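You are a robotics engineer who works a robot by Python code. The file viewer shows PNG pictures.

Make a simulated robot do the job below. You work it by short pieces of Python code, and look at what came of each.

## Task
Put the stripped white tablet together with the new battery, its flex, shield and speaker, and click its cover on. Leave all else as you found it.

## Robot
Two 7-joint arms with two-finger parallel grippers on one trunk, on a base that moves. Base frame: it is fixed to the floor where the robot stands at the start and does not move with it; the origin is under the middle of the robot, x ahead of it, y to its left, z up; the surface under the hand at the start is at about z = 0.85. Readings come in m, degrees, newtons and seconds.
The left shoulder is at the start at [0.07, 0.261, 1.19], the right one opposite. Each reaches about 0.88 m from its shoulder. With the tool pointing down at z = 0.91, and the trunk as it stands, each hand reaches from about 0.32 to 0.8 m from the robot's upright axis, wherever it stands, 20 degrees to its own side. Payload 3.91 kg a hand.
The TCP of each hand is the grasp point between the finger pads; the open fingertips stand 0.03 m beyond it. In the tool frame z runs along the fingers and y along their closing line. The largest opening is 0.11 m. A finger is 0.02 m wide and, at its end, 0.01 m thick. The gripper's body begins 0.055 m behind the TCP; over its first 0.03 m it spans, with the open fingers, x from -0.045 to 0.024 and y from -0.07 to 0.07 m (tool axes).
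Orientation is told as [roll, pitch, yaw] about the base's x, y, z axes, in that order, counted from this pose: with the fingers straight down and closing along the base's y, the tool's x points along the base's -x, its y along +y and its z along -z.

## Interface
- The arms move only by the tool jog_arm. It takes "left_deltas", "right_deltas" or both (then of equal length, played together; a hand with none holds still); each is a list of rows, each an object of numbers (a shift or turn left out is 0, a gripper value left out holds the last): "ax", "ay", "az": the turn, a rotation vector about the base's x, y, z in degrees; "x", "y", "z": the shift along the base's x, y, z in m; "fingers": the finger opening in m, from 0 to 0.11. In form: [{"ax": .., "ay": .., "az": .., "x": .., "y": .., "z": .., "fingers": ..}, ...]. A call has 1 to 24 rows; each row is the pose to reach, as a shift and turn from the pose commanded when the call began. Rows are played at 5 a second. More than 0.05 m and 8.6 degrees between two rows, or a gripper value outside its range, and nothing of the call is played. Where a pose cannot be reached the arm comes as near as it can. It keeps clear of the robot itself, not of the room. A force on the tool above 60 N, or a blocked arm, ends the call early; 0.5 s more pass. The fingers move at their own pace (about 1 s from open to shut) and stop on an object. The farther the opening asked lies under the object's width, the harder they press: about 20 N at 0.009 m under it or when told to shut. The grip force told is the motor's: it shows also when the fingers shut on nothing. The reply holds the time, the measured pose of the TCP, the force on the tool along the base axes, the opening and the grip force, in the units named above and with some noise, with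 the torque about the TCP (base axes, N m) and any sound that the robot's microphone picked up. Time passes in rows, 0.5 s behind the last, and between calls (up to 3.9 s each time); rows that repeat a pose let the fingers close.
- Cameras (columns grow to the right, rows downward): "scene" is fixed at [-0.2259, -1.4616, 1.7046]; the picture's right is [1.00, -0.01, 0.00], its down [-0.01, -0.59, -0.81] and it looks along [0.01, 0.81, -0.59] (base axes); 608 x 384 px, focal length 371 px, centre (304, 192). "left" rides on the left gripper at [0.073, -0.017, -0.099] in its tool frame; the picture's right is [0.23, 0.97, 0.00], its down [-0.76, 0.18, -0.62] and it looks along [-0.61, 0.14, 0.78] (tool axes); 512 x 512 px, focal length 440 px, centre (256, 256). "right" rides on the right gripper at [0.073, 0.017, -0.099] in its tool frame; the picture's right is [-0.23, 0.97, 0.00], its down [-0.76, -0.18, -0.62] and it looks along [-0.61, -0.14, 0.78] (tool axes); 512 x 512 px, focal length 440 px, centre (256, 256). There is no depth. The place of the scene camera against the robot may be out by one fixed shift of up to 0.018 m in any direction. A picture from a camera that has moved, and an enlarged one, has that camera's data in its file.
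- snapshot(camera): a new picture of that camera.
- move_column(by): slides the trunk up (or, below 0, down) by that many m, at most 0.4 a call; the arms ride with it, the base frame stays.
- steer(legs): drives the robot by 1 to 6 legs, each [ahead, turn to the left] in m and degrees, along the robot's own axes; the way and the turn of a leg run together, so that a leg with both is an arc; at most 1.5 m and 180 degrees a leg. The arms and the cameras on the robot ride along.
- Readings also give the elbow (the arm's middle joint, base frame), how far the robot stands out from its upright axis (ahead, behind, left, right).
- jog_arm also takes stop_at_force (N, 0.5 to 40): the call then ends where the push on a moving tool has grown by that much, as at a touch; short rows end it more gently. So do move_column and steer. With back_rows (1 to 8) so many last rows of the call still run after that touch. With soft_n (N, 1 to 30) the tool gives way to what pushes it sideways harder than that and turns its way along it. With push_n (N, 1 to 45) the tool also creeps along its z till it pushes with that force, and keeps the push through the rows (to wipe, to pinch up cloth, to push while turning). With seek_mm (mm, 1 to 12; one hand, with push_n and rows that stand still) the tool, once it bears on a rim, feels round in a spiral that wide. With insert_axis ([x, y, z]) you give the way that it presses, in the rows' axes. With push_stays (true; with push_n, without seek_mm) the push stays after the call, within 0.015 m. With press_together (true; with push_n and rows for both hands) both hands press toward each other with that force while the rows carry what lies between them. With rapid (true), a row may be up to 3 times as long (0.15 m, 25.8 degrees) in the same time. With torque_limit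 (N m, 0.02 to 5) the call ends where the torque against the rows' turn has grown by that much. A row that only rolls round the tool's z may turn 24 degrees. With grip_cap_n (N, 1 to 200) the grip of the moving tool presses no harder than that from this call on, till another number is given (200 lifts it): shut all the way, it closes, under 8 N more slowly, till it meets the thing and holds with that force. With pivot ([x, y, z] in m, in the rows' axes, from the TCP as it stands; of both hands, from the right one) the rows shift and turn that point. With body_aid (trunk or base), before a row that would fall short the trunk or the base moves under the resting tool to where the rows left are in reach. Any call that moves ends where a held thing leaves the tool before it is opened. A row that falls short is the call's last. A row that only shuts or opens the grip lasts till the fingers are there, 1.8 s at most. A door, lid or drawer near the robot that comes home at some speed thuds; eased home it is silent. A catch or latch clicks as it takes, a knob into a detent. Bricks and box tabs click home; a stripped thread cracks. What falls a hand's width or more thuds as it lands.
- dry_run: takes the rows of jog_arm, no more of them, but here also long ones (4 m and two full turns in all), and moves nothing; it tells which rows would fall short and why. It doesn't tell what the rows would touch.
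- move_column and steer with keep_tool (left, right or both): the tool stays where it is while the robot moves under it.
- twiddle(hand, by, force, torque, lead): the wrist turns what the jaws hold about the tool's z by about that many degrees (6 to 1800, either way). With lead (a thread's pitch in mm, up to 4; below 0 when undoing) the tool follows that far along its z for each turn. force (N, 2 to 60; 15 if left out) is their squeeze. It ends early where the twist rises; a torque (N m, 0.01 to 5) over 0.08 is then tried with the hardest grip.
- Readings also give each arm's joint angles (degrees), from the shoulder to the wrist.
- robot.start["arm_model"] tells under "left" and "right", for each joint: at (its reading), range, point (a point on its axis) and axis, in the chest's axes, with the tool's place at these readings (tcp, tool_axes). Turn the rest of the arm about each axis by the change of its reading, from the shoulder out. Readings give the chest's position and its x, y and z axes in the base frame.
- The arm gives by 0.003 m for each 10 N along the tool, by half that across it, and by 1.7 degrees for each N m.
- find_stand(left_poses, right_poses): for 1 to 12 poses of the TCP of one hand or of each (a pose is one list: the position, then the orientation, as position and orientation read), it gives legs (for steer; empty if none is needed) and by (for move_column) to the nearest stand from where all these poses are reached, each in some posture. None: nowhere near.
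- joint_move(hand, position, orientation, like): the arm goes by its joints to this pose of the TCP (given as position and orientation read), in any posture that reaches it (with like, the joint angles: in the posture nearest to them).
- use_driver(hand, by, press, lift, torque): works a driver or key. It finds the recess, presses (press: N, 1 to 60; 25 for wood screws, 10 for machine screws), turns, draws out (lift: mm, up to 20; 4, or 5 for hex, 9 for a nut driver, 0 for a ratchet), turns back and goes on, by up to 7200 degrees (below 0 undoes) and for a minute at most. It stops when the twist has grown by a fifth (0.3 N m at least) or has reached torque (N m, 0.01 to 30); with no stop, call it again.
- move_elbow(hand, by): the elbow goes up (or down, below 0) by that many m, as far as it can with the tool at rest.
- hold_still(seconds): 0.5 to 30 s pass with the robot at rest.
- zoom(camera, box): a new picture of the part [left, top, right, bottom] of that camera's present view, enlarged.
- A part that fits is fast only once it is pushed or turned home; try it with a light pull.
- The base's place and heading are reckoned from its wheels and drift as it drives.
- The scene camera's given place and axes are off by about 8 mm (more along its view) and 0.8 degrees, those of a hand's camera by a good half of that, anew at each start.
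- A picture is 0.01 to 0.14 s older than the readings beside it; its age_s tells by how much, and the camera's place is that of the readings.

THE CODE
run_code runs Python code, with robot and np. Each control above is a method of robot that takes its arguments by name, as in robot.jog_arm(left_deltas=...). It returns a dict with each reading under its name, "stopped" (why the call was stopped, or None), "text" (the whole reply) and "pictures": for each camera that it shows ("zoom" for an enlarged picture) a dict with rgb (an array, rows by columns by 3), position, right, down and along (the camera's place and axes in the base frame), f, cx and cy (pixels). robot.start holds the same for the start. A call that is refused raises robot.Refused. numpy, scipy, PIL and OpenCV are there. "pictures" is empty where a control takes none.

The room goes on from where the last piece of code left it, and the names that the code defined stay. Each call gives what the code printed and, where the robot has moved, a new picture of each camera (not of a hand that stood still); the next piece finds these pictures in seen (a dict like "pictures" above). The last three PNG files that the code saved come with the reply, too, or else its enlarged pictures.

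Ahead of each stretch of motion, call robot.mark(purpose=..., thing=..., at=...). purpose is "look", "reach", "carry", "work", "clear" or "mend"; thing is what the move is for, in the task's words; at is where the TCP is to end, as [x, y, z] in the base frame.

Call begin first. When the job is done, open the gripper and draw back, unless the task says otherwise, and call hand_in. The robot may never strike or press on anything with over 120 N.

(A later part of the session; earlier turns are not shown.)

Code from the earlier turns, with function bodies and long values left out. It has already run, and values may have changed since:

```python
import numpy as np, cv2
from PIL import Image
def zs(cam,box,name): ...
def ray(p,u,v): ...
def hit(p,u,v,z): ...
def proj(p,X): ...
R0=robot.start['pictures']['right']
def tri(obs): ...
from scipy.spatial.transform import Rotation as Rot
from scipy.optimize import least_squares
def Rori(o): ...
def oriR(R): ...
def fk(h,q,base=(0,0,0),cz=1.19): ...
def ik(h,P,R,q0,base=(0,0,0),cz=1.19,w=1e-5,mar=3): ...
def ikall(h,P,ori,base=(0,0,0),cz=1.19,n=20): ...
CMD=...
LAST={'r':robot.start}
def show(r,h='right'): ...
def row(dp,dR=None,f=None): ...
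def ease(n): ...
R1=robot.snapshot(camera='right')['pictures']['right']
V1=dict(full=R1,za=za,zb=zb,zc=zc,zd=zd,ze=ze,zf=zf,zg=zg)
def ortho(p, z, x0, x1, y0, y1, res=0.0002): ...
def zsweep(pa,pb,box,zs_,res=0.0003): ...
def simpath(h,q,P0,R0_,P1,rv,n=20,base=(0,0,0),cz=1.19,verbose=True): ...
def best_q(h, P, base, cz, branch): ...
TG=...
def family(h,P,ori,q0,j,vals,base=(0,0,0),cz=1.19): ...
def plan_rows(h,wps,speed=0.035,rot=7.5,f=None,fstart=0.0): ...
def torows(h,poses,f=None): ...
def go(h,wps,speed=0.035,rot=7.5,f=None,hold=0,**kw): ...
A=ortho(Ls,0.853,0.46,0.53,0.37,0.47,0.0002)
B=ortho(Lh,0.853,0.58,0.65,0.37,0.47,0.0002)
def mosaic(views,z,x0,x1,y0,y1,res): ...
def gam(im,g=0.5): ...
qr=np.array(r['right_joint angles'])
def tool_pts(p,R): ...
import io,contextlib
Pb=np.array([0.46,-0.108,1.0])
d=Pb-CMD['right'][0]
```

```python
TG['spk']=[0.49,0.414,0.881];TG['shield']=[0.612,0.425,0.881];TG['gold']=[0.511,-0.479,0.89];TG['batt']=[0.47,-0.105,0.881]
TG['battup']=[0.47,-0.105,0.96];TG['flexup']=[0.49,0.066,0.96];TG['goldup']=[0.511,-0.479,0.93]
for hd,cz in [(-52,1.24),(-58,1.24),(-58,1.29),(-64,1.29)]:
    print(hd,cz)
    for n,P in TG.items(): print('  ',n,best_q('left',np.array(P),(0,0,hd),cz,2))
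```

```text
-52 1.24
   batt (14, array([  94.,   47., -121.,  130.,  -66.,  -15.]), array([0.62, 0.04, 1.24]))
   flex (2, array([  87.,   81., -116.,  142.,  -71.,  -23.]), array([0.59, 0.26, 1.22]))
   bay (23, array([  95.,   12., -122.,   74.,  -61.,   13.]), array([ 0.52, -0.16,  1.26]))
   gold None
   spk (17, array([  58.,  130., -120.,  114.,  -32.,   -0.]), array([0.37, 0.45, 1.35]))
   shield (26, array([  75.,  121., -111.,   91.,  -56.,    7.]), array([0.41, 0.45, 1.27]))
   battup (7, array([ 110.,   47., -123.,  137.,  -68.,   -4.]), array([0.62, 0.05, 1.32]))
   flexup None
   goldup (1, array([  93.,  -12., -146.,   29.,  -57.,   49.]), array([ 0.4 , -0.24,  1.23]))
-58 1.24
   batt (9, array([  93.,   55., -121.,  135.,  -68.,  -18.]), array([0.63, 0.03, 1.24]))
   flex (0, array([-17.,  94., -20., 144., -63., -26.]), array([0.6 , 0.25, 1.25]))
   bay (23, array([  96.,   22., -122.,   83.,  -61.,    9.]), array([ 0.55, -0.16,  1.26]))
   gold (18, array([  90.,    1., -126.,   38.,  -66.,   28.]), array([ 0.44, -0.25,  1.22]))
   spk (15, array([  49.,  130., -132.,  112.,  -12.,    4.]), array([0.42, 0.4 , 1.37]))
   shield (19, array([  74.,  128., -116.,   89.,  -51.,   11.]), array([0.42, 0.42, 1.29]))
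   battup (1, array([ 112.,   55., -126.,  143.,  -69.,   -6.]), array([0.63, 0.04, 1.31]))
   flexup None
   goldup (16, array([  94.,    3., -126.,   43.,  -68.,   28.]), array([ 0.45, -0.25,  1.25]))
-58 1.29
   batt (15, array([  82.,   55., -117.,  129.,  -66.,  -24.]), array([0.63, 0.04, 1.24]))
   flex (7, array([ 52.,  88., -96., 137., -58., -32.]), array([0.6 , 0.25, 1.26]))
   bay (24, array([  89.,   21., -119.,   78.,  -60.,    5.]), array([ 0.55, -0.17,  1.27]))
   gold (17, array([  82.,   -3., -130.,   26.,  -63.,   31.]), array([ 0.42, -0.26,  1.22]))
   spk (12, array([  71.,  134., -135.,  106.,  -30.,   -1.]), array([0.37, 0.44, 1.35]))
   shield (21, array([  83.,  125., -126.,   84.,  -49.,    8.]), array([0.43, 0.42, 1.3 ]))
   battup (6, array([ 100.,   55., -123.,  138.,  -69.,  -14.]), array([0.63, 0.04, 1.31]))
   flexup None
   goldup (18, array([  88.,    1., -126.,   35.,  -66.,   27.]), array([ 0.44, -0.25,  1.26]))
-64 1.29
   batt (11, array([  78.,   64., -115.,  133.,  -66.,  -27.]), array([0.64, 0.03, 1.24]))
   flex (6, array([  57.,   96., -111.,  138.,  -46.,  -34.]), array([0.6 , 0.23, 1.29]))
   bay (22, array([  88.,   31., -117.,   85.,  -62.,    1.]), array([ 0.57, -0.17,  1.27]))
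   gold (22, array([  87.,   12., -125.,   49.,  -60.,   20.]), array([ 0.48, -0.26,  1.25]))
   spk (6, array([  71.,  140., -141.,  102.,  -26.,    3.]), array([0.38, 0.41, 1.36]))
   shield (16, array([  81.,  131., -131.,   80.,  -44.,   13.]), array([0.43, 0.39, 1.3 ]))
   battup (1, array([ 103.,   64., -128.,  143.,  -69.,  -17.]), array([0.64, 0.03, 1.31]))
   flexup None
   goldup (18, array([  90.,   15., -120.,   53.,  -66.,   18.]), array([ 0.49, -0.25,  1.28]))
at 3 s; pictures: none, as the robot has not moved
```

```python
import time
cands=[]
for P in ([0.46,-0.108,1.2],[0.40,-0.108,1.2],[0.36,-0.108,1.0],[0.36,-0.108,1.1],[0.44,-0.22,1.1],[0.42,-0.30,1.08],[0.40,-0.35,1.03],[0.36,-0.25,1.03],[0.42,-0.25,1.2],[0.40,-0.35,1.15]):
    for yaw in (178.3,90,40):
        for j3 in (-135,-112):
            with contextlib.redirect_stdout(io.StringIO()):
                q=family('right',np.array(P),[0,0,yaw],[127,20,-128,119,-49,19,13+178-yaw],2,[j3])[0]
            p,R,_=fk('right',q)
            if np.linalg.norm(p-P)>1e-3: continue
            T=[fk('right',qr+(q-qr)*s) for s in np.linspace(0,1,21)]
            low=min(tool_pts(t[0],t[1])[:,2].min() for t in T);tilt=max(np.degrees(np.arccos(np.clip(-t[1][2,2],-1,1))) for t in T)
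            if low>0.90: cands.append((P,yaw,q,low,tilt))
done=False;t0=time.time()
for P,yaw,q,low,tilt in cands:
    robot.mark(purpose='reach',thing='new battery',at=P)
    try:
        r=robot.joint_move(hand='right',position=P,orientation=[0,0,yaw],like=q.tolist())
        print('OK',P,yaw,np.round(q),round(low,3),round(tilt));show(r);CMD['right']=[np.array(P),Rori([0,0,yaw])];LAST['r']=r
        R2=robot.snapshot(camera='right')['pictures']['right'];done=True;break
    except robot.Refused as e: print('refused',P,yaw,np.round(q),round(low,3),round(tilt),str(e)[:25])
    if time.time()-t0>100: break
```

```text
refused [0.46, -0.108, 1.2] 178.3 [ 154.    7. -135.  105.  -40.   53.    9.] 0.977 66 it found no way there; no
refused [0.46, -0.108, 1.2] 178.3 [ 141.   13. -112.  102.  -71.   46.   -2.] 0.974 56 it found no way there; no
refused [0.46, -0.108, 1.2] 90 [ 154.    7. -135.  105.  -40.   53.   97.] 0.964 66 it found no way there; no
refused [0.46, -0.108, 1.2] 90 [ 141.   13. -112.  102.  -71.   46.   87.] 0.957 56 it found no way there; no
refused [0.46, -0.108, 1.2] 40 [ 154.    7. -135.  105.  -40.   53.  147.] 0.962 66 it found no way there; no
refused [0.46, -0.108, 1.2] 40 [ 141.   13. -112.  102.  -71.   46.  137.] 0.954 56 it found no way there; no
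refused [0.4, -0.108, 1.2] 178.3 [ 161.    8. -135.  117.  -31.   51.   19.] 0.998 68 it found no way there; no
refused [0.4, -0.108, 1.2] 178.3 [ 147.   16. -112.  115.  -60.   48.   13.] 0.997 58 it found no way there; no
refused [0.4, -0.108, 1.2] 90 [ 161.    8. -135.  117.  -31.   51.  108.] 0.987 68 it found no way there; no
refused [0.4, -0.108, 1.2] 90 [ 147.   16. -112.  115.  -60.   48.  101.] 0.983 58 it found no way there; no
refused [0.4, -0.108, 1.2] 40 [ 161.    8. -135.  117.  -31.   51.  158.] 0.985 68 it found no way there; no
refused [0.4, -0.108, 1.2] 40 [ 147.   16. -112.  115.  -60.   48.  151.] 0.981 58 it found no way there; no
refused [0.36, -0.108, 1.0] 178.3 [ 138.    2. -135.  135.  -30.   12.   31.] 0.938 63 it found no way there; no
refused [0.36, -0.108, 1.0] 178.3 [ 122.   13. -112.  135.  -58.   12.   32.] 0.925 51 it found no way there; no
refused [0.36, -0.108, 1.0] 90 [ 138.    2. -135.  135.  -30.   12.  119.] 0.923 63 it found no way there; no
refused [0.36, -0.108, 1.0] 90 [ 122.   13. -112.  135.  -58.   12.  120.] 0.908 51 it found no way there; no
refused [0.36, -0.108, 1.0] 40 [ 138.    2. -135.  135.  -30.   12.  169.] 0.922 63 it found no way there; no
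refused [0.36, -0.108, 1.0] 40 [ 122.   13. -112.  135.  -58.   12.  170.] 0.907 51 it found no way there; no
refused [0.36, -0.108, 1.1] 178.3 [ 154.    6. -135.  132.  -25.   30.   29.] 0.982 68 it found no way there; no
refused [0.36, -0.108, 1.1] 178.3 [ 139.   16. -112.  132.  -52.   30.   29.] 0.978 57 it found no way there; no
refused [0.36, -0.108, 1.1] 90 [ 154.    6. -135.  132.  -25.   30.  117.] 0.97 68 it found no way there; no
refused [0.36, -0.108, 1.1] 90 [ 139.   16. -112.  132.  -52.   30.  117.] 0.963 57 it found no way there; no
refused [0.36, -0.108, 1.1] 40 [ 154.    6. -135.  132.  -25.   30.  167.] 0.968 68 it found no way there; no
refused [0.36, -0.108, 1.1] 40 [ 139.   16. -112.  132.  -52.   30.  167.] 0.961 57 it found no way there; no
refused [0.44, -0.22, 1.1] 178.3 [ 145.   25. -135.  123.  -50.   32.    1.] 0.953 53 it found no way there; no
refused [0.44, -0.22, 1.1] 178.3 [ 131.   32. -112.  122.  -73.   30.   -1.] 0.956 43 it found no way there; no
refused [0.44, -0.22, 1.1] 90 [ 145.   25. -135.  123.  -50.   32.   90.] 0.933 53 it found no way there; no
refused [0.44, -0.22, 1.1] 90 [ 131.   32. -112.  122.  -73.   30.   87.] 0.934 43 it found no way there; no
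refused [0.44, -0.22, 1.1] 40 [ 145.   25. -135.  123.  -50.   32.  140.] 0.929 53 it found no way there; no
refused [0.44, -0.22, 1.1] 40 [ 131.   32. -112.  122.  -73.   30.  137.] 0.93 43 it found no way there; no
refused [0.42, -0.3, 1.08] 178.3 [ 144.   39. -135.  128.  -61.   27.   -8.] 0.949 43 it found no way there; no
refused [0.42, -0.3, 1.08] 178.3 [ 130.   45. -112.  127.  -79.   26.   -9.] 0.956 35 it found no way there; no
refused [0.42, -0.3, 1.08] 90 [ 144.   39. -135.  128.  -61.   27.   80.] 0.925 43 it found no way there; no
refused [0.42, -0.3, 1.08] 90 [ 130.   45. -112.  127.  -79.   26.   79.] 0.933 35 it found no way there; no
refused [0.42, -0.3, 1.08] 40 [ 144.   39. -135.  128.  -61.   27.  130.] 0.919 43 it found no way there; no
refused [0.42, -0.3, 1.08] 40 [ 130.   45. -112.  127.  -79.   26.  129.] 0.927 35 it found no way there; no
OK [0.4, -0.35, 1.03] 178.3 [ 138.   49. -135.  132.  -67.   18.  -14.] 0.925 35
t 11.1 stop None | pos [0.3994, -0.3492, 1.0313] ori [0.0, 0.1, 178.1] F [-0.5, 0.0, 0.0] T [-0.02, -0.04, -0.01] open 0.1099 grip 0.1 q [137.2, 49.9, -133.2, 131.8, -68.0, 18.2, -14.0] elb [0.2633, -0.5345, 1.3674]
at 11 s; pictures: scene, right
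```

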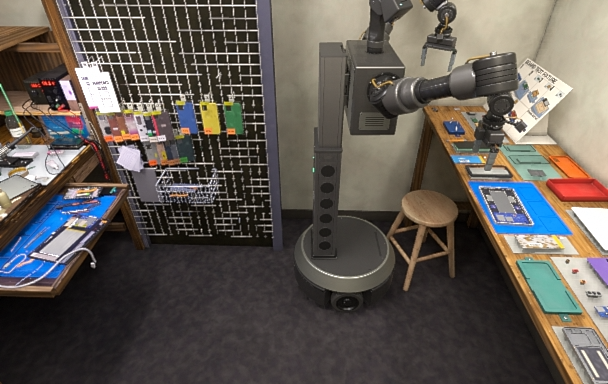

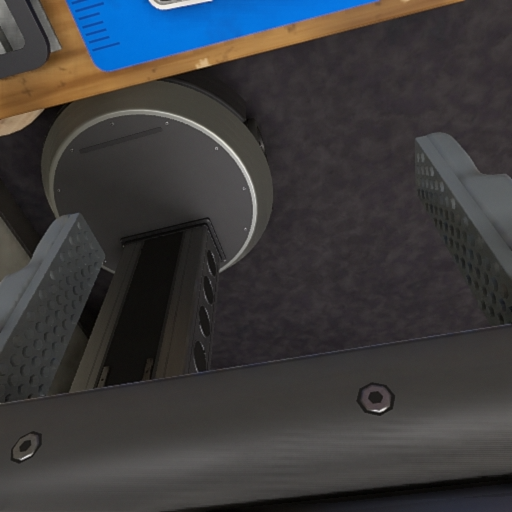

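```python
def snap(h): return robot.snapshot(camera=h)['pictures'][h]
def zm(h,box): return robot.zoom(camera=h,box=[int(round(b)) for b in box])['pictures']['zoom']
def pose(r,h): return np.array(r[h+'_position']),Rori(r[h+'_orientation'])
FV={}
FV[0.11]=dict(full=snap('right'),a=zm('right',[20,200,120,300]),b=zm('right',[400,120,500,220]),r=r)
Image.fromarray(np.hstack([gam(FV[0.11]['a']['rgb']),gam(FV[0.11]['b']['rgb'])])).save('z0.png')
robot.mark(purpose='reach',thing='new battery',at=[0.51,-0.105,0.975])
r=go('right',[([0.51,-0.105,0.975],Rori([0,0,178.3]))],f=0.08)
R3=snap('right');r3=r
```

```text
t 13.3 stop None | pos [0.5097, -0.1046, 0.9743] ori [0.1, 0.0, 178.1] F [0.3, 0.4, -0.1] T [0.01, -0.04, 0.01] open 0.0801 grip 0.1 q [114.7, 11.3, -119.4, 102.5, -61.5, 18.5, 1.4] elb [0.4209, -0.3069, 1.3307]
    ["right joints allow a turn about the tool's z of: [170.0, -180.0]"]
at 13 s; pictures: scene, right, z0.png
```

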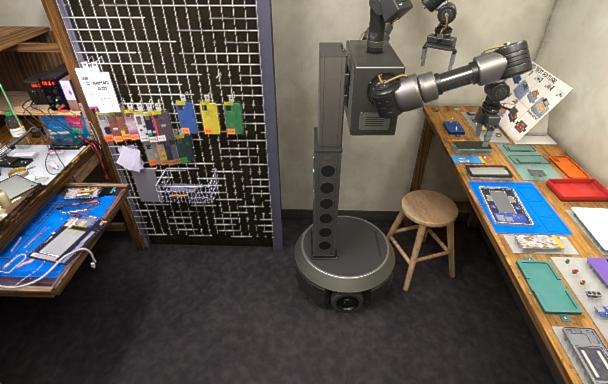

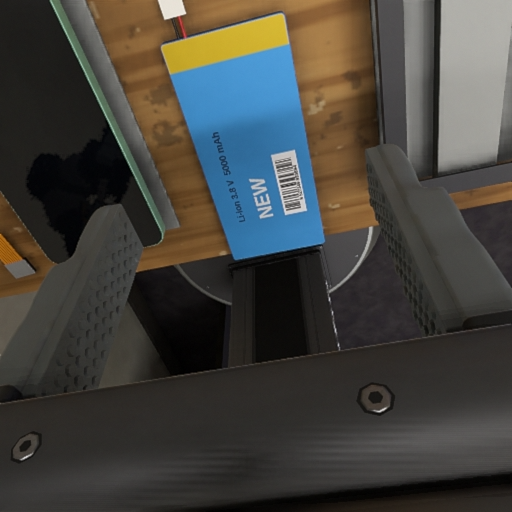

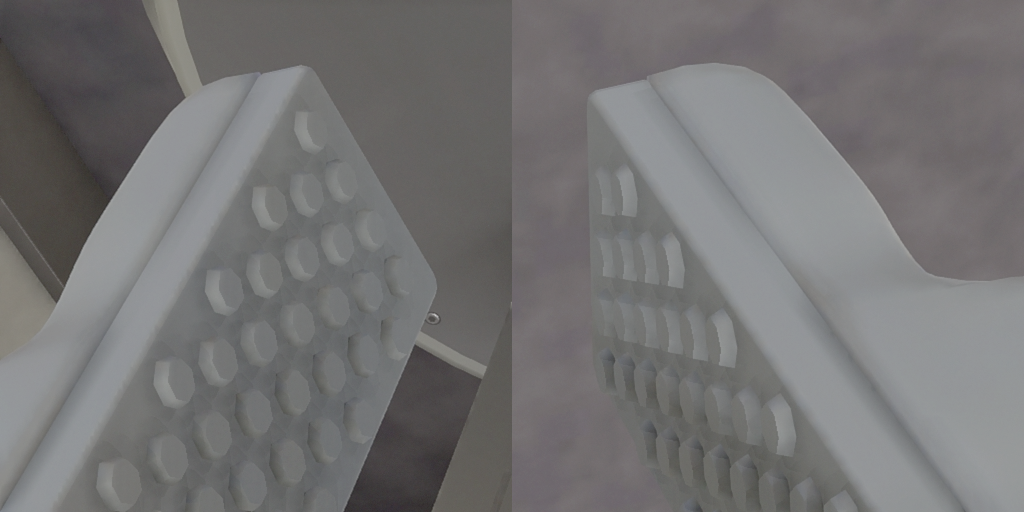

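```python
FV[0.08]=dict(full=R3,a=zm('right',[60,190,160,290]),b=zm('right',[350,130,450,230]),r=r)
B3=dict(full=R3,a=zm('right',[145,0,235,90]),b=zm('right',[225,0,315,90]),c=zm('right',[222,170,332,280]),d=zm('right',[180,60,330,210]))
Image.fromarray(np.hstack([gam(FV[0.08]['a']['rgb']),gam(FV[0.08]['b']['rgb'])])).save('z0.png')
Image.fromarray(np.hstack([B3['a']['rgb'],B3['b']['rgb'],B3['c']['rgb']])).save('z1.png')
Image.fromarray(mosaic(B3.values(),0.854,0.41,0.58,-0.15,-0.06,0.000125)).transpose(Image.ROTATE_90).save('z2.png')
for k in ('right','down','along'): print(k,pose(r,'right')[1].T@R3[k])
print(pose(r,'right')[1].T@(R3['position']-pose(r,'right')[0]))
```

```text
right [-0.2246  0.9744  0.0003]
down [-0.7624 -0.1755 -0.6228]
along [-0.6069 -0.14    0.7823]
[ 0.0725  0.0164 -0.0973]
at 13 s; pictures: z0.png, z1.png, z2.png
```

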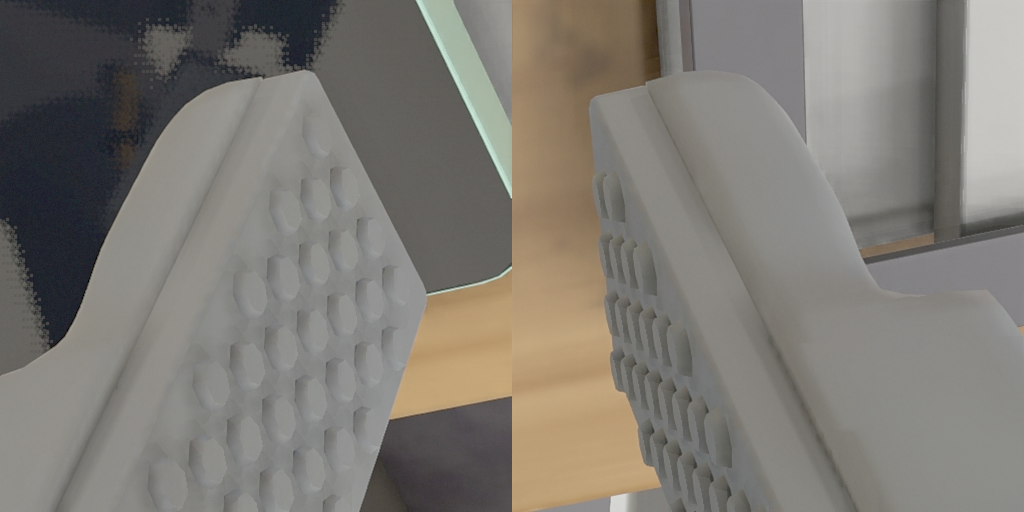

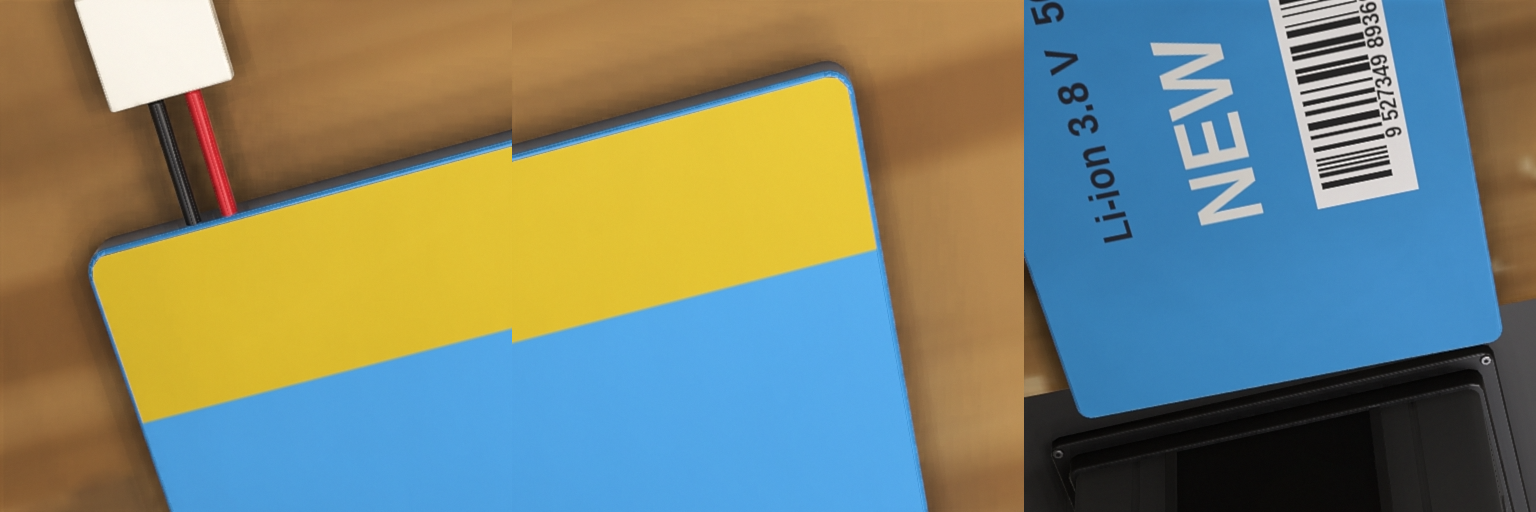

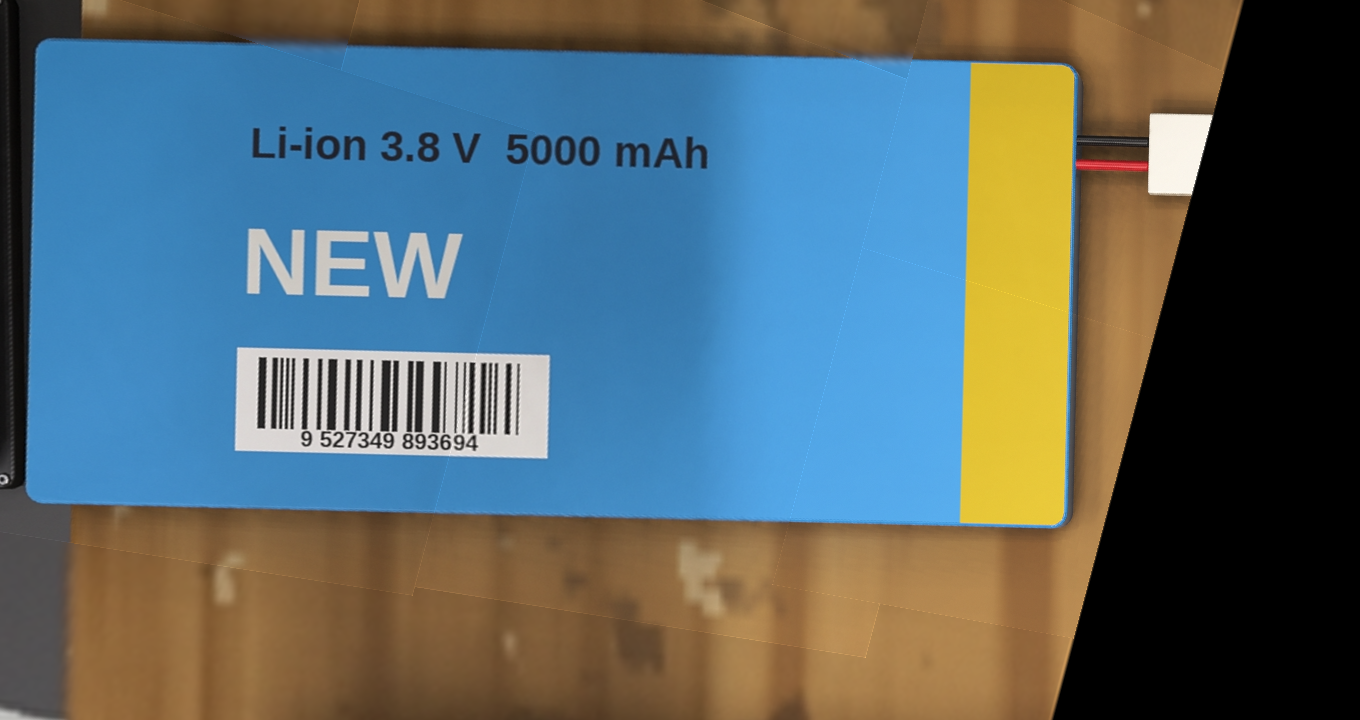

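```python
from scipy.ndimage import map_coordinates,gaussian_filter
def edge_pts(img,a,b,w=6,n=25,sig=1.0,pol=0):
    im=gaussian_filter(img.astype(float),(sig,sig,0));a=np.array(a,float);b=np.array(b,float)
    t=(b-a)/np.linalg.norm(b-a);nr=np.array([-t[1],t[0]]);s=np.arange(-w,w+.01,0.25);out=[]
    for k in np.linspace(0,1,n):
        c=a+(b-a)*k
        prof=0
        for o in (-1.5,0,1.5):
            P=c+o*t+s[:,None]*nr
            prof=prof+np.stack([map_coordinates(im[...,ch],[P[:,1]-.5,P[:,0]-.5],order=1,mode='nearest') for ch in range(3)],1)/3
        g=np.gradient(prof,axis=0)
        g=np.linalg.norm(g,axis=1) if pol==0 else np.maximum(pol*g.sum(1),0)
        g=gaussian_filter(g,2);i=int(g.argmax())
        if 0<i<len(s)-1:
            dd=(g[i-1]-g[i+1])/(2*(g[i-1]-2*g[i]+g[i+1])+1e-12);out.append(c+(s[i]+0.25*dd)*nr)
    out=np.array(out)
    for it in range(3):
        m=out.mean(0);d=np.linalg.svd(out-m)[2][0];res=(out-m)@np.array([-d[1],d[0]])
        keep=np.abs(res)<max(2.2*res.std(),0.3);out=out[keep]
    m=out.mean(0);d=np.linalg.svd(out-m)[2][0];res=(out-m)@np.array([-d[1],d[0]])
    e=[m+d*((q-m)@d) for q in (a,b)]
    return np.array(e),res.std()
def nrm(p,uv): return (np.array(uv)-[p['cx'],p['cy']])/p['f']
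FL=[]  # (opening, side, kind, normalised end points)
for op,k,side,kind,a,b in [(0.11,'a',-1,'tip',(316,80),(430,266)),(0.11,'a',-1,'far',(430,312),(345,505)),(0.11,'b',1,'tip',(76,110),(84,360)),
                           (0.08,'a',-1,'tip',(320,85),(420,275)),(0.08,'a',-1,'far',(423,322),(366,505)),(0.08,'b',1,'tip',(79,115),(86,168))]:
    e,sd=edge_pts(FV[op][k]['rgb'],a,b);print(op,side,kind,e.ravel(),round(sd,2));FL.append((op,side,kind,nrm(FV[op][k],e)))
# nominal camera in the tool frame
C0={'right':(np.array([0.073,0.017,-0.099]),np.array([R0['right'],R0['down'],R0['along']]).T),}
Rn=Rori(robot.start['right_orientation']).T@C0['right'][1];print(Rn.T)
C0['right']=(C0['right'][0],Rn)
def pc(c,X):
    d=(np.array(X)-c[0])@c[1];return d[...,:2]/d[...,2:]
for op,k,side in [(0.11,'a',-1),(0.11,'b',1),(0.08,'a',-1),(0.08,'b',1)]:
    p=FV[op][k];print(op,side,[np.round(pc(C0['right'],[x,side*op/2,0.03])*p['f']+[p['cx'],p['cy']]) for x in (0.01,-0.01)])
for V,rr in ((R0,robot.start),(R2,FV[0.11]['r']),(R3,r3)):
    P,R=pose(rr,'right');print(R.T@(V['position']-P),np.degrees(Rot.from_matrix((R@Rn).T@np.array([V['right'],V['down'],V['along']]).T).as_rotvec()))
```

```text
0.11 -1 tip [318.9818  78.2474 429.5073 266.2896] 0.05
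0.11 -1 far [428.6186 311.4141 346.2755 505.541 ] 0.05
0.11 1 tip [ 74.8684 110.0262  80.6651 360.0773] 0.13
0.08 -1 tip [321.0927  84.4404 418.9569 275.5342] 0.05
0.08 -1 far [420.4494 321.1839 362.0375 503.7321] 0.21
0.08 1 tip [ 77.2179 115.1842  82.7125 168.3398] 0.05
[[-0.2287  0.9735 -0.0004]
 [-0.7623 -0.1793 -0.6218]
 [-0.6054 -0.1419  0.7832]]
0.11 -1 [array([367.,  -4.]), array([494., 230.])]
0.11 1 [array([128.,  39.]), array([127., 329.])]
0.08 -1 [array([374.,   1.]), array([486., 243.])]
0.08 1 [array([129.,  43.]), array([148., 324.])]
[ 0.0738  0.0192 -0.0999] [ 0.  0. -0.]
[ 0.0742  0.0177 -0.0983] [-0.1186  0.2056 -0.156 ]
[ 0.0725  0.0164 -0.0973] [-0.0761  0.121  -0.2119]
at 13 s; pictures: none, as the robot has not moved
```

```python
for op,k,side,kind,a,b in [(0.11,'a',-1,'top',(266,72),(298,66)),(0.11,'b',1,'top',(88,88),(130,81)),(0.08,'a',-1,'top',(268,77),(300,71)),(0.08,'b',1,'top',(90,94),(130,86))]:
    e,sd=edge_pts(FV[op][k]['rgb'],a,b,n=10);print(op,side,kind,e.ravel(),round(sd,2));FL.append((op,side,kind,nrm(FV[op][k],e)))
def camof(h,x): return (C0[h][0]+x[:3]*1e-3,Rot.from_rotvec(np.radians(x[3:6])).as_matrix()@C0[h][1])
def line_res(c,A,B,uv):
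    a=(np.array(A)-c[0])@c[1];b=(np.array(B)-c[0])@c[1];l=np.cross(a,b);l/=np.linalg.norm(l[:2])
    return uv@l[:2]+l[2]
def finger_res(c,FL,dl,w,zt=0.03):
    out=[]
    for op,side,kind,uv in FL:
        y=side*(op/2+dl)
        A,B={'tip':([w,y,zt],[-w,y,zt]),'far':([-w,y,zt],[-w,y,0]),'top':([w,y,zt],[w,y+side*0.003,zt])}[kind]
        out+=list(line_res(c,A,B,uv)*2255/1.5)
    return np.array(out)
def f(x):
    return np.r_[finger_res(camof('right',x),FL,x[6]*1e-3,0.01+x[7]*1e-3),x[:3]/4,x[3:6]/0.4,x[6]/1,x[7]/0.5]
s=least_squares(f,np.zeros(8));print(s.x,np.sqrt(np.diag(np.linalg.inv(s.jac.T@s.jac))));print(np.round(s.fun,1))
CAL={'right':camof('right',s.x)}
def fix(p,h='right'):
    """picture with the calibrated camera pose"""
    Rc=np.array([p['right'],p['down'],p['along']]).T
    Rt=Rc@C0[h][1].T;Pt=p['position']-Rt@C0[h][0]
    c=CAL[h];q=dict(p);R=Rt@c[1];q.update(position=Pt+Rt@c[0],right=R[:,0],down=R[:,1],along=R[:,2],Pt=Pt,Rt=Rt);return q
for V in (R0,R1,R2,R3): q=fix(V);print(q['Pt'],oriR(q['Rt']))
```

```text
0.11 -1 top [266.1972  72.9009 297.9875  65.9429] 0.03
0.11 1 top [ 88.3234  89.446  129.8134  80.1658] 0.04
0.08 -1 top [268.2142  77.9497 299.9529  70.7913] 0.05
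0.08 1 top [ 90.1107  94.4931 129.9005  85.5571] 0.06
[ 2.1315  4.8648  1.7588 -0.0785 -0.0743  0.609   0.7316 -0.2646] [0.6308 0.5816 0.6616 0.1833 0.278  0.0983 0.1933 0.0746]
[-0.1 -0.3 -0.2 -0.3 -0.3 -0.3  0.3  0.   0.6  0.1  0.3  0.2 -0.1 -0.2
  0.1  0.   0.   0.1 -0.1 -0.2  0.5  1.2  0.4 -0.2 -0.2  1.5  0.7 -0.5]
[ 0.3794 -0.4422  1.0297] [-0.  -0.1  0. ]
[ 0.4088 -0.3515  1.0298] [-0.119  -0.0972  0.0264]
[ 0.4003 -0.3503  1.0307] [  0.0354  -0.0302 178.3499]
[ 0.509  -0.1042  0.9727] [  0.0464  -0.066  178.341 ]
at 13 s; pictures: none, as the robot has not moved
```

```python
q=fix(r3['pictures']['right']);print('reply pic',q['Pt'],oriR(q['Rt']),r3['right_position'])
for i in range(2):
    rr=robot.hold_still(seconds=0.5);q=fix(snap('right'))
    print(rr['time_s'],rr['right_position'],rr['right_orientation'],rr['right_force'],'cam',q['Pt'],oriR(q['Rt']),'fk',fk('right',rr['right_joint angles'],cz=rr['chest position'][2])[0],rr['chest position'])
p=snap('right')
A=cv2.cvtColor(R3['rgb'],cv2.COLOR_RGB2GRAY).astype(np.float32)[:250];B=cv2.cvtColor(p['rgb'],cv2.COLOR_RGB2GRAY).astype(np.float32)[:250]
print(cv2.phaseCorrelate(A[:200,150:350],B[:200,150:350]))
```

```text
Traceback (most recent call last):
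  File "code35", line 2, in <module>
    q=fix(r3['pictures']['right']);print('reply pic',q['Pt'],oriR(q['Rt']),r3['right_position'])
          ~~~~~~~~~~~~~~^^^^^^^^^
KeyError: 'right'
at 13 s; pictures: none, as the robot has not moved
```

```python
for i in range(2):
    rr=robot.hold_still(seconds=0.5);q=fix(snap('right'))
    print(rr['time_s'],rr['right_position'],rr['right_orientation'],rr['right_force'],'cam',q['Pt'],oriR(q['Rt']),'fk',fk('right',rr['right_joint angles'],cz=rr['chest position'][2])[0],rr['chest position'])
p=snap('right')
A=cv2.cvtColor(R3['rgb'],cv2.COLOR_RGB2GRAY).astype(np.float32)[:250];B=cv2.cvtColor(p['rgb'],cv2.COLOR_RGB2GRAY).astype(np.float32)[:250]
print(cv2.phaseCorrelate(A[:200,150:350].copy(),B[:200,150:350].copy()))
```

```text
13.8 [0.5098, -0.1045, 0.9745] [0.0, 0.1, 178.1] [0.5, 0.2, -0.4] cam [ 0.509  -0.104   0.9729] [  0.0028   0.0141 178.3417] fk [ 0.5089 -0.1054  0.9738] [-0.0002, 0.0006, 1.1895]
14.3 [0.5098, -0.1046, 0.9745] [0.0, 0.1, 178.1] [-0.4, -0.6, -0.4] cam [ 0.509  -0.1041  0.9729] [  0.0046   0.0141 178.3396] fk [ 0.5089 -0.1054  0.9738] [-0.0002, 0.0007, 1.1895]
((-0.06761768520684086, 0.2791220986738381), 1.0133091529846192)
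at 14 s; pictures: scene
```

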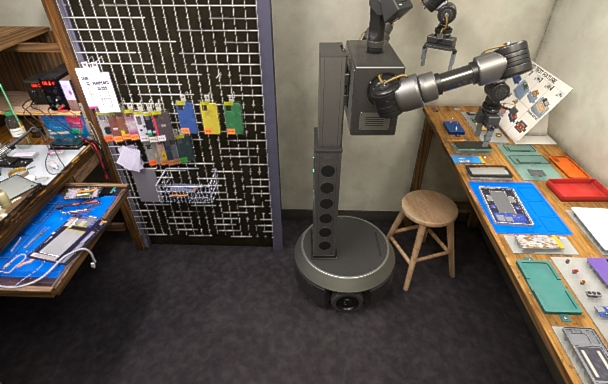

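```python
def fixall(d,h='right'): return [fix(p,h) for p in d.values() if isinstance(p,dict) and 'rgb' in p]
def oline(im,box,res,A,B,w=8,pol=0,n=30):
    """fit a straight edge in an ortho picture between world points A and B"""
    t=lambda P:((P[1]-box[2])/res+.5,(P[0]-box[0])/res+.5)
    e,sd=edge_pts(im,t(A),t(B),w=w,n=n,pol=pol)
    return np.stack([box[0]+(e[:,1]-.5)*res,box[2]+(e[:,0]-.5)*res],1)
def isect(a,b):
    t=np.linalg.solve(np.array([a[1]-a[0],b[0]-b[1]]).T,b[0]-a[0]);return a[0]+t[0]*(a[1]-a[0])
def ang(l): d=l[1]-l[0];return np.degrees(np.arctan2(d[1],d[0]))
def grid(im,box,res,step=0.01):
    im=im.copy()
    for x in np.arange(np.ceil(box[0]/step)*step,box[1],step):
        i=int(round((x-box[0])/res));cv2.line(im,(0,i),(12,i),(255,0,0),1);cv2.putText(im,f'{x:.3f}',(14,i+4),0,0.4,(255,60,60),1)
    for y in np.arange(np.ceil(box[2]/step)*step,box[3],step):
        j=int(round((y-box[2])/res));cv2.line(im,(j,0),(j,12),(255,0,0),1);cv2.putText(im,f'{y:.3f}',(j-22,24),0,0.4,(255,60,60),1)
    return im
box=(0.40,0.575,-0.15,-0.06);res=0.00015
M=mosaic(fixall(B3),0.854,*box,res);Image.fromarray(grid(M,box,res)).save('z0.png')
box2=(0.42,0.59,-0.54,-0.29)
M2=mosaic(fixall(V1),0.858,*box2,0.0002);Image.fromarray(grid(M2,box2,0.0002,0.02)).save('z1.png')
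for n,bx in dict(near=(0.445,0.47,-0.445,-0.415),far=(0.525,0.552,-0.452,-0.42),gold=(0.5,0.525,-0.49,-0.465)).items():
    print(n,np.array(zsweep(fix(R0),fix(R1),bx,np.arange(0.852,0.864,0.003))).tolist())
```

```text
near [[0.852, 0.983, 0.3, 1.2], [0.855, 0.981, -0.3, 0.0], [0.858, 0.982, -0.6, -0.9], [0.861, 0.985, -0.9, -1.8], [0.864, 0.987, -1.2, -2.7]]
far [[0.852, 0.926, 0.0, 1.2], [0.855, 0.959, -0.3, 0.0], [0.858, 0.963, -0.9, -0.9], [0.861, 0.966, -1.2, -2.1], [0.864, 0.962, -1.5, -3.0]]
gold [[0.852, 0.977, 0.0, 1.2], [0.855, 0.978, -0.3, 0.3], [0.858, 0.969, -0.6, -0.6], [0.861, 0.97, -0.9, -1.8], [0.864, 0.968, -1.2, -2.7]]
at 14 s; pictures: z0.png, z1.png
```

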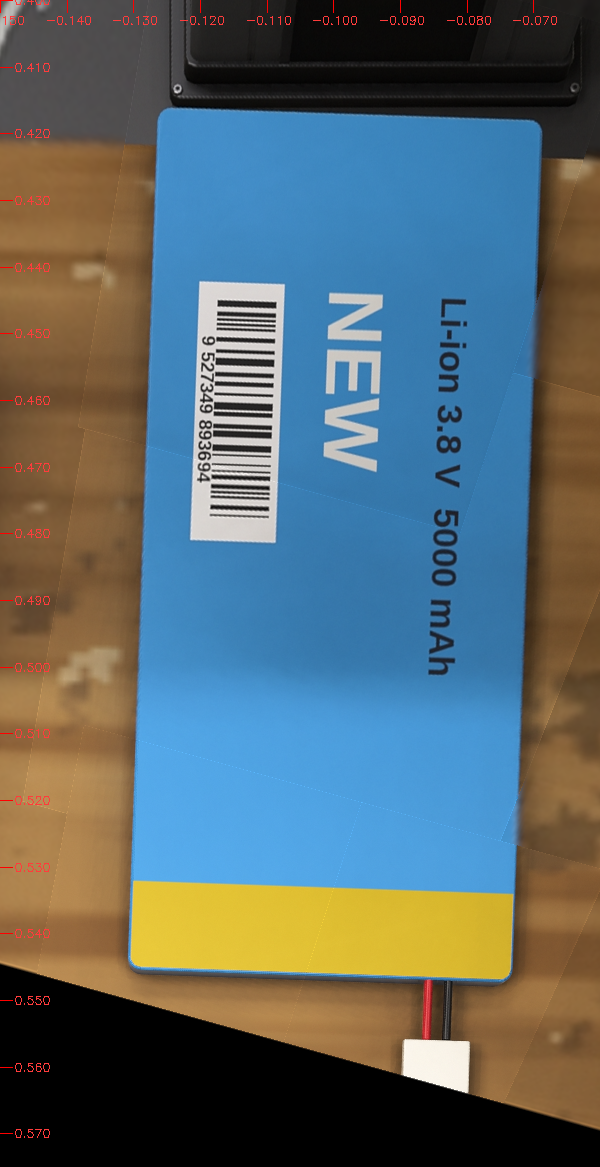

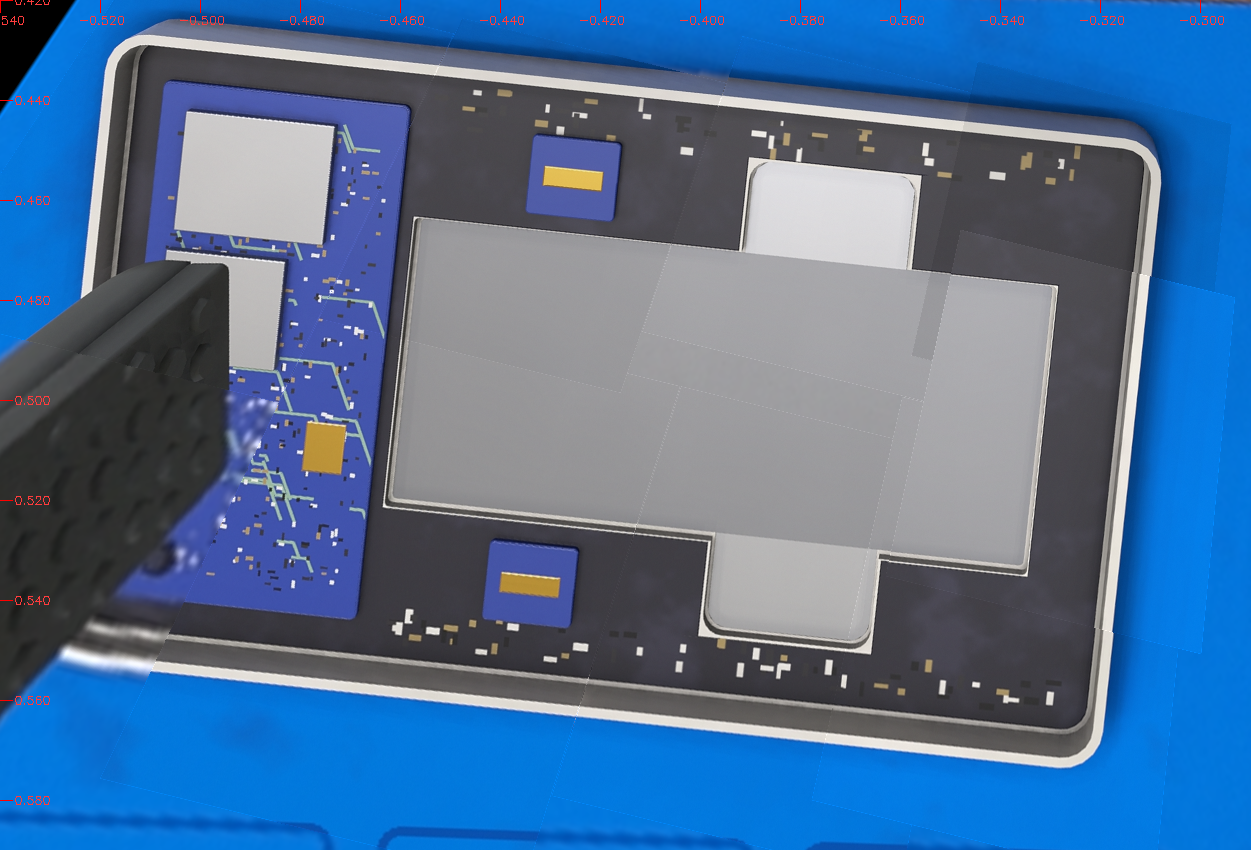

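```python
robot.mark(purpose='reach',thing='new battery',at=[0.4667,-0.100,0.882])
r=go('right',[([0.4667,-0.100,0.925],Rori([0,0,178.0])),([0.4667,-0.100,0.892],None)],speed=0.025,f=0.071)
def views(h,boxes):
    d={'full':snap(h)}
    for i,b in enumerate(boxes): d[i]=zm(h,b)
    return d
B4=views('right',[[130,150,390,410]]);r4=r
q=fix(B4['full']);print(q['Pt'],oriR(q['Rt']))
box=(0.40,0.53,-0.15,-0.05);res=0.00015
M=mosaic(fixall(B4),0.854,*box,res);Image.fromarray(grid(M,box,res)).save('z0.png')
print(np.array(zsweep(fix(B3['d']),fix(B4['full']),(0.44,0.485,-0.123,-0.078),np.arange(0.848,0.860,0.002),res=0.0002)).tolist())
```

```text
t 15.5 stop None | pos [0.4658, -0.0989, 0.8918] ori [0.3, 0.1, 178.3] F [-0.3, 0.3, 0.3] T [0.04, -0.03, 0.01] open 0.0711 grip 0.0 q [106.0, 10.1, -121.6, 109.5, -58.2, 5.8, 8.3] elb [0.4387, -0.3014, 1.2799]
    ["right joints allow a turn about the tool's z of: [170.0, -180.0]"]
[ 0.4649 -0.0985  0.891 ] [  0.1061   0.0172 178.277 ]
[[0.848, 0.69, 1.2, 0.0], [0.85, 0.702, 1.2, 0.0], [0.852, 0.677, 1.0, 0.0], [0.854, 0.644, 1.0, 0.0], [0.856, 0.613, 1.0, 0.0], [0.858, 0.588, 1.0, 0.0], [0.86, 0.552, 1.0, 0.0]]
at 16 s; pictures: scene, right, z0.png
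```

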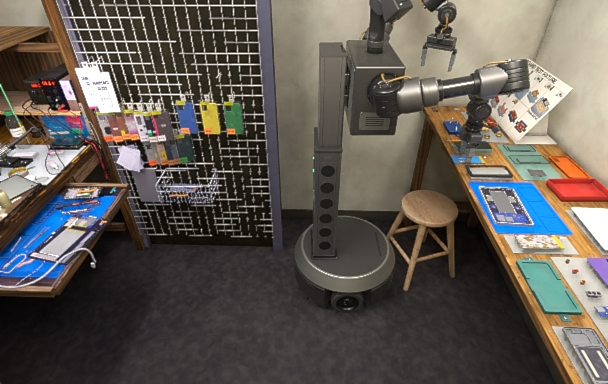

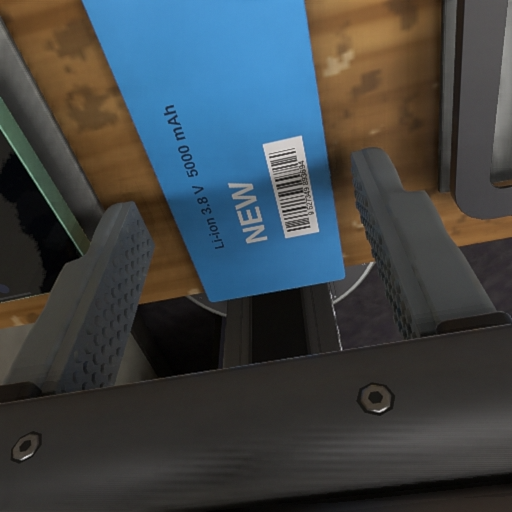

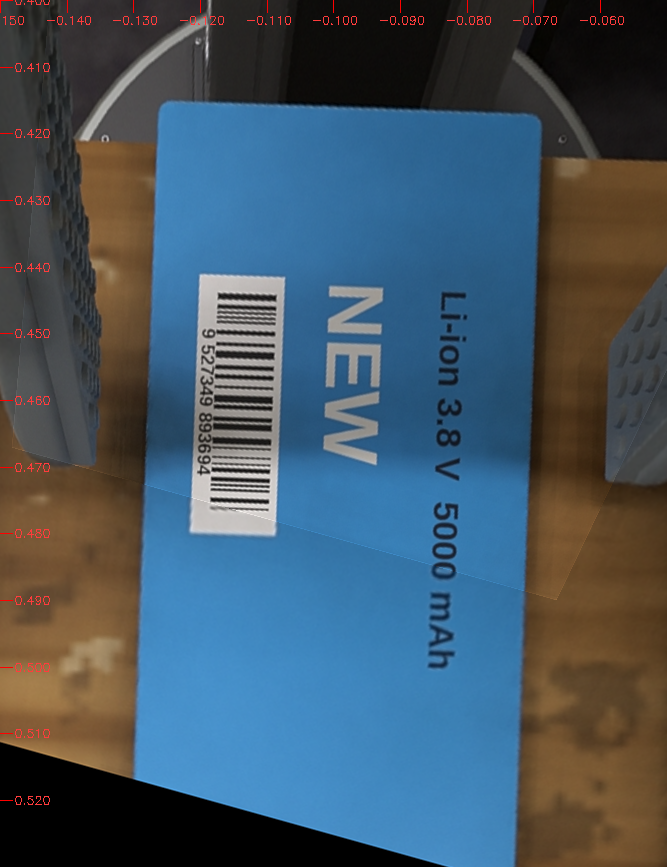

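```python
def touch(h,dz,step=0.002,F=3.0,dxy=(0,0),f=None,**kw):
    P0,R=CMD[h];n=int(np.ceil(abs(dz)/step));n=min(n,24)
    rows=[row(np.array([dxy[0]*min(1,(i+1)/2),dxy[1]*min(1,(i+1)/2),dz*(i+1)/n]),None,f) for i in range(n)]
    before=LAST['r']
    r=robot.jog_arm(**{h+'_deltas':rows},stop_at_force=F,**kw);LAST['r']=r
    if r['stopped']:
        CMD[h][0]=np.array([P0[0]+dxy[0],P0[1]+dxy[1],r[h+'_position'][2]])
    else: CMD[h][0]=P0+[dxy[0],dxy[1],dz]
    show(r,h);return r
r=touch('right',-0.016,dxy=(-0.0004,-0.0009))
q=fix(snap('right'));print(q['Pt'],oriR(q['Rt']))
```

```text
t 17.6 stop stopped in row 8 (right hand): the force on the tool changed by as much as was asked; the commanded pose now lies on the row's line, as far along as the tool got | pos [0.467, -0.1009, 0.8801] ori [0.0, 0.1, 178.3] F [1.0, -0.6, 1.0] T [0.04, -0.03, -0.03] open 0.071 grip 0.1 q [105.0, 9.8, -123.1, 108.6, -56.9, 4.8, 7.7] elb [0.4407, -0.2983, 1.2725]
    ["right joints allow a turn about the tool's z of: [170.0, -180.0]", "stopped in row 8 (right hand): the force on the tool changed by as much as was asked; the commanded pose now lies on the row's line, as far along as the tool got"]
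[ 0.4665 -0.0993  0.8792] [  0.0047   0.0409 178.3469]
at 18 s; pictures: scene, right
```

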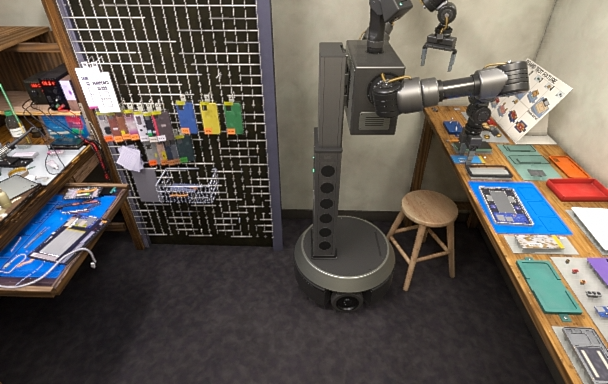

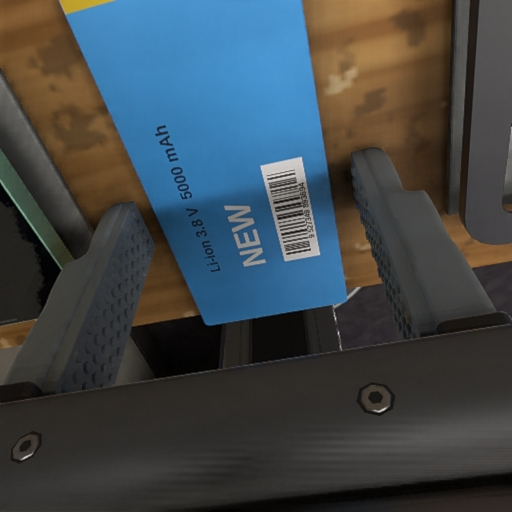

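```python
B5=views('right',[[150,110,390,350]])
def jog(h,steps,**kw):
    """steps: list of (dp, f or None) from the commanded pose"""
    rows=[row(np.array(dp,float),None,f) for dp,f in steps]
    r=robot.jog_arm(**{h+'_deltas':rows},**kw);LAST['r']=r
    if r['stopped']: CMD[h][0]=np.array(r[h+'_position'])
    else: CMD[h][0]=CMD[h][0]+np.array(steps[-1][0],float)
    show(r,h);return r
r=jog('right',[([0,0,0.0005],0.062),([0,0,0.0005],0.045),([0,0,0.0005],0.045),([0,0,0.0005],0.045)],grip_cap_n=18)
B6=views('right',[[150,110,390,350]])
Image.fromarray(B6[0]['rgb']).save('z0.png')
```

```text
t 19.1 stop None | pos [0.4672, -0.0998, 0.8796] ori [0.0, 0.1, 178.3] F [0.3, 0.2, 0.0] T [-0.02, 0.03, -0.03] open 0.0573 grip 17.1 q [105.0, 9.8, -123.0, 108.8, -56.9, 4.7, 7.8] elb [0.4389, -0.2966, 1.2735]
    ["right joints allow a turn about the tool's z of: [170.0, -180.0]"]
at 19 s; pictures: scene, right, z0.png
```

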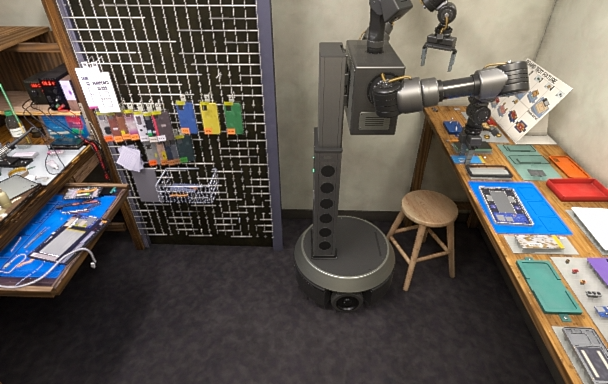

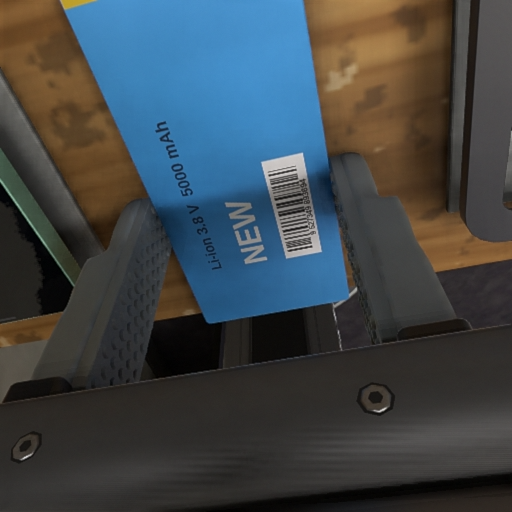

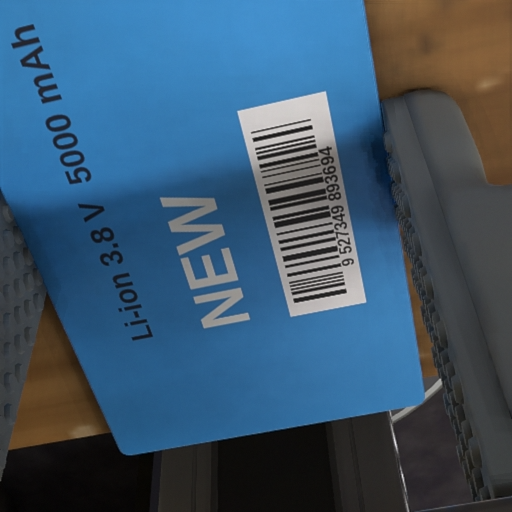

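```python
robot.mark(purpose='carry',thing='new battery',at=[0.5024,-0.3813,0.884])
r=go('right',[([0.467,-0.103,0.905],None),([0.472,-0.135,0.935],Rori([0,0,168])),([0.500,-0.36,0.935],Rori([0,0,86])),([0.5024,-0.3813,0.912],Rori([0,0,83.8]))],speed=0.025,rot=7)
B7=views('right',[[150,110,390,350],[40,0,300,260],[220,0,480,260]]);r7=r
q=fix(B7['full']);print(q['Pt'],oriR(q['Rt']))
```

```text
t 22.8 stop None | pos [0.5023, -0.3815, 0.9132] ori [0.0, 0.0, 83.7] F [0.0, -0.1, -1.4] T [0.02, 0.01, 0.01] open 0.0573 grip 17.3 q [110.7, 47.3, -127.5, 104.4, -65.4, 8.1, 60.5] elb [0.3336, -0.5214, 1.2704]
    ["right joints allow a turn about the tool's z of: [110.0, -230.0]"]
[ 0.503  -0.3812  0.9123] [-0.0731 -0.2671 83.8418]
at 23 s; pictures: scene, right, 170_zoom.png, 171_zoom.png, 172_zoom.png
```

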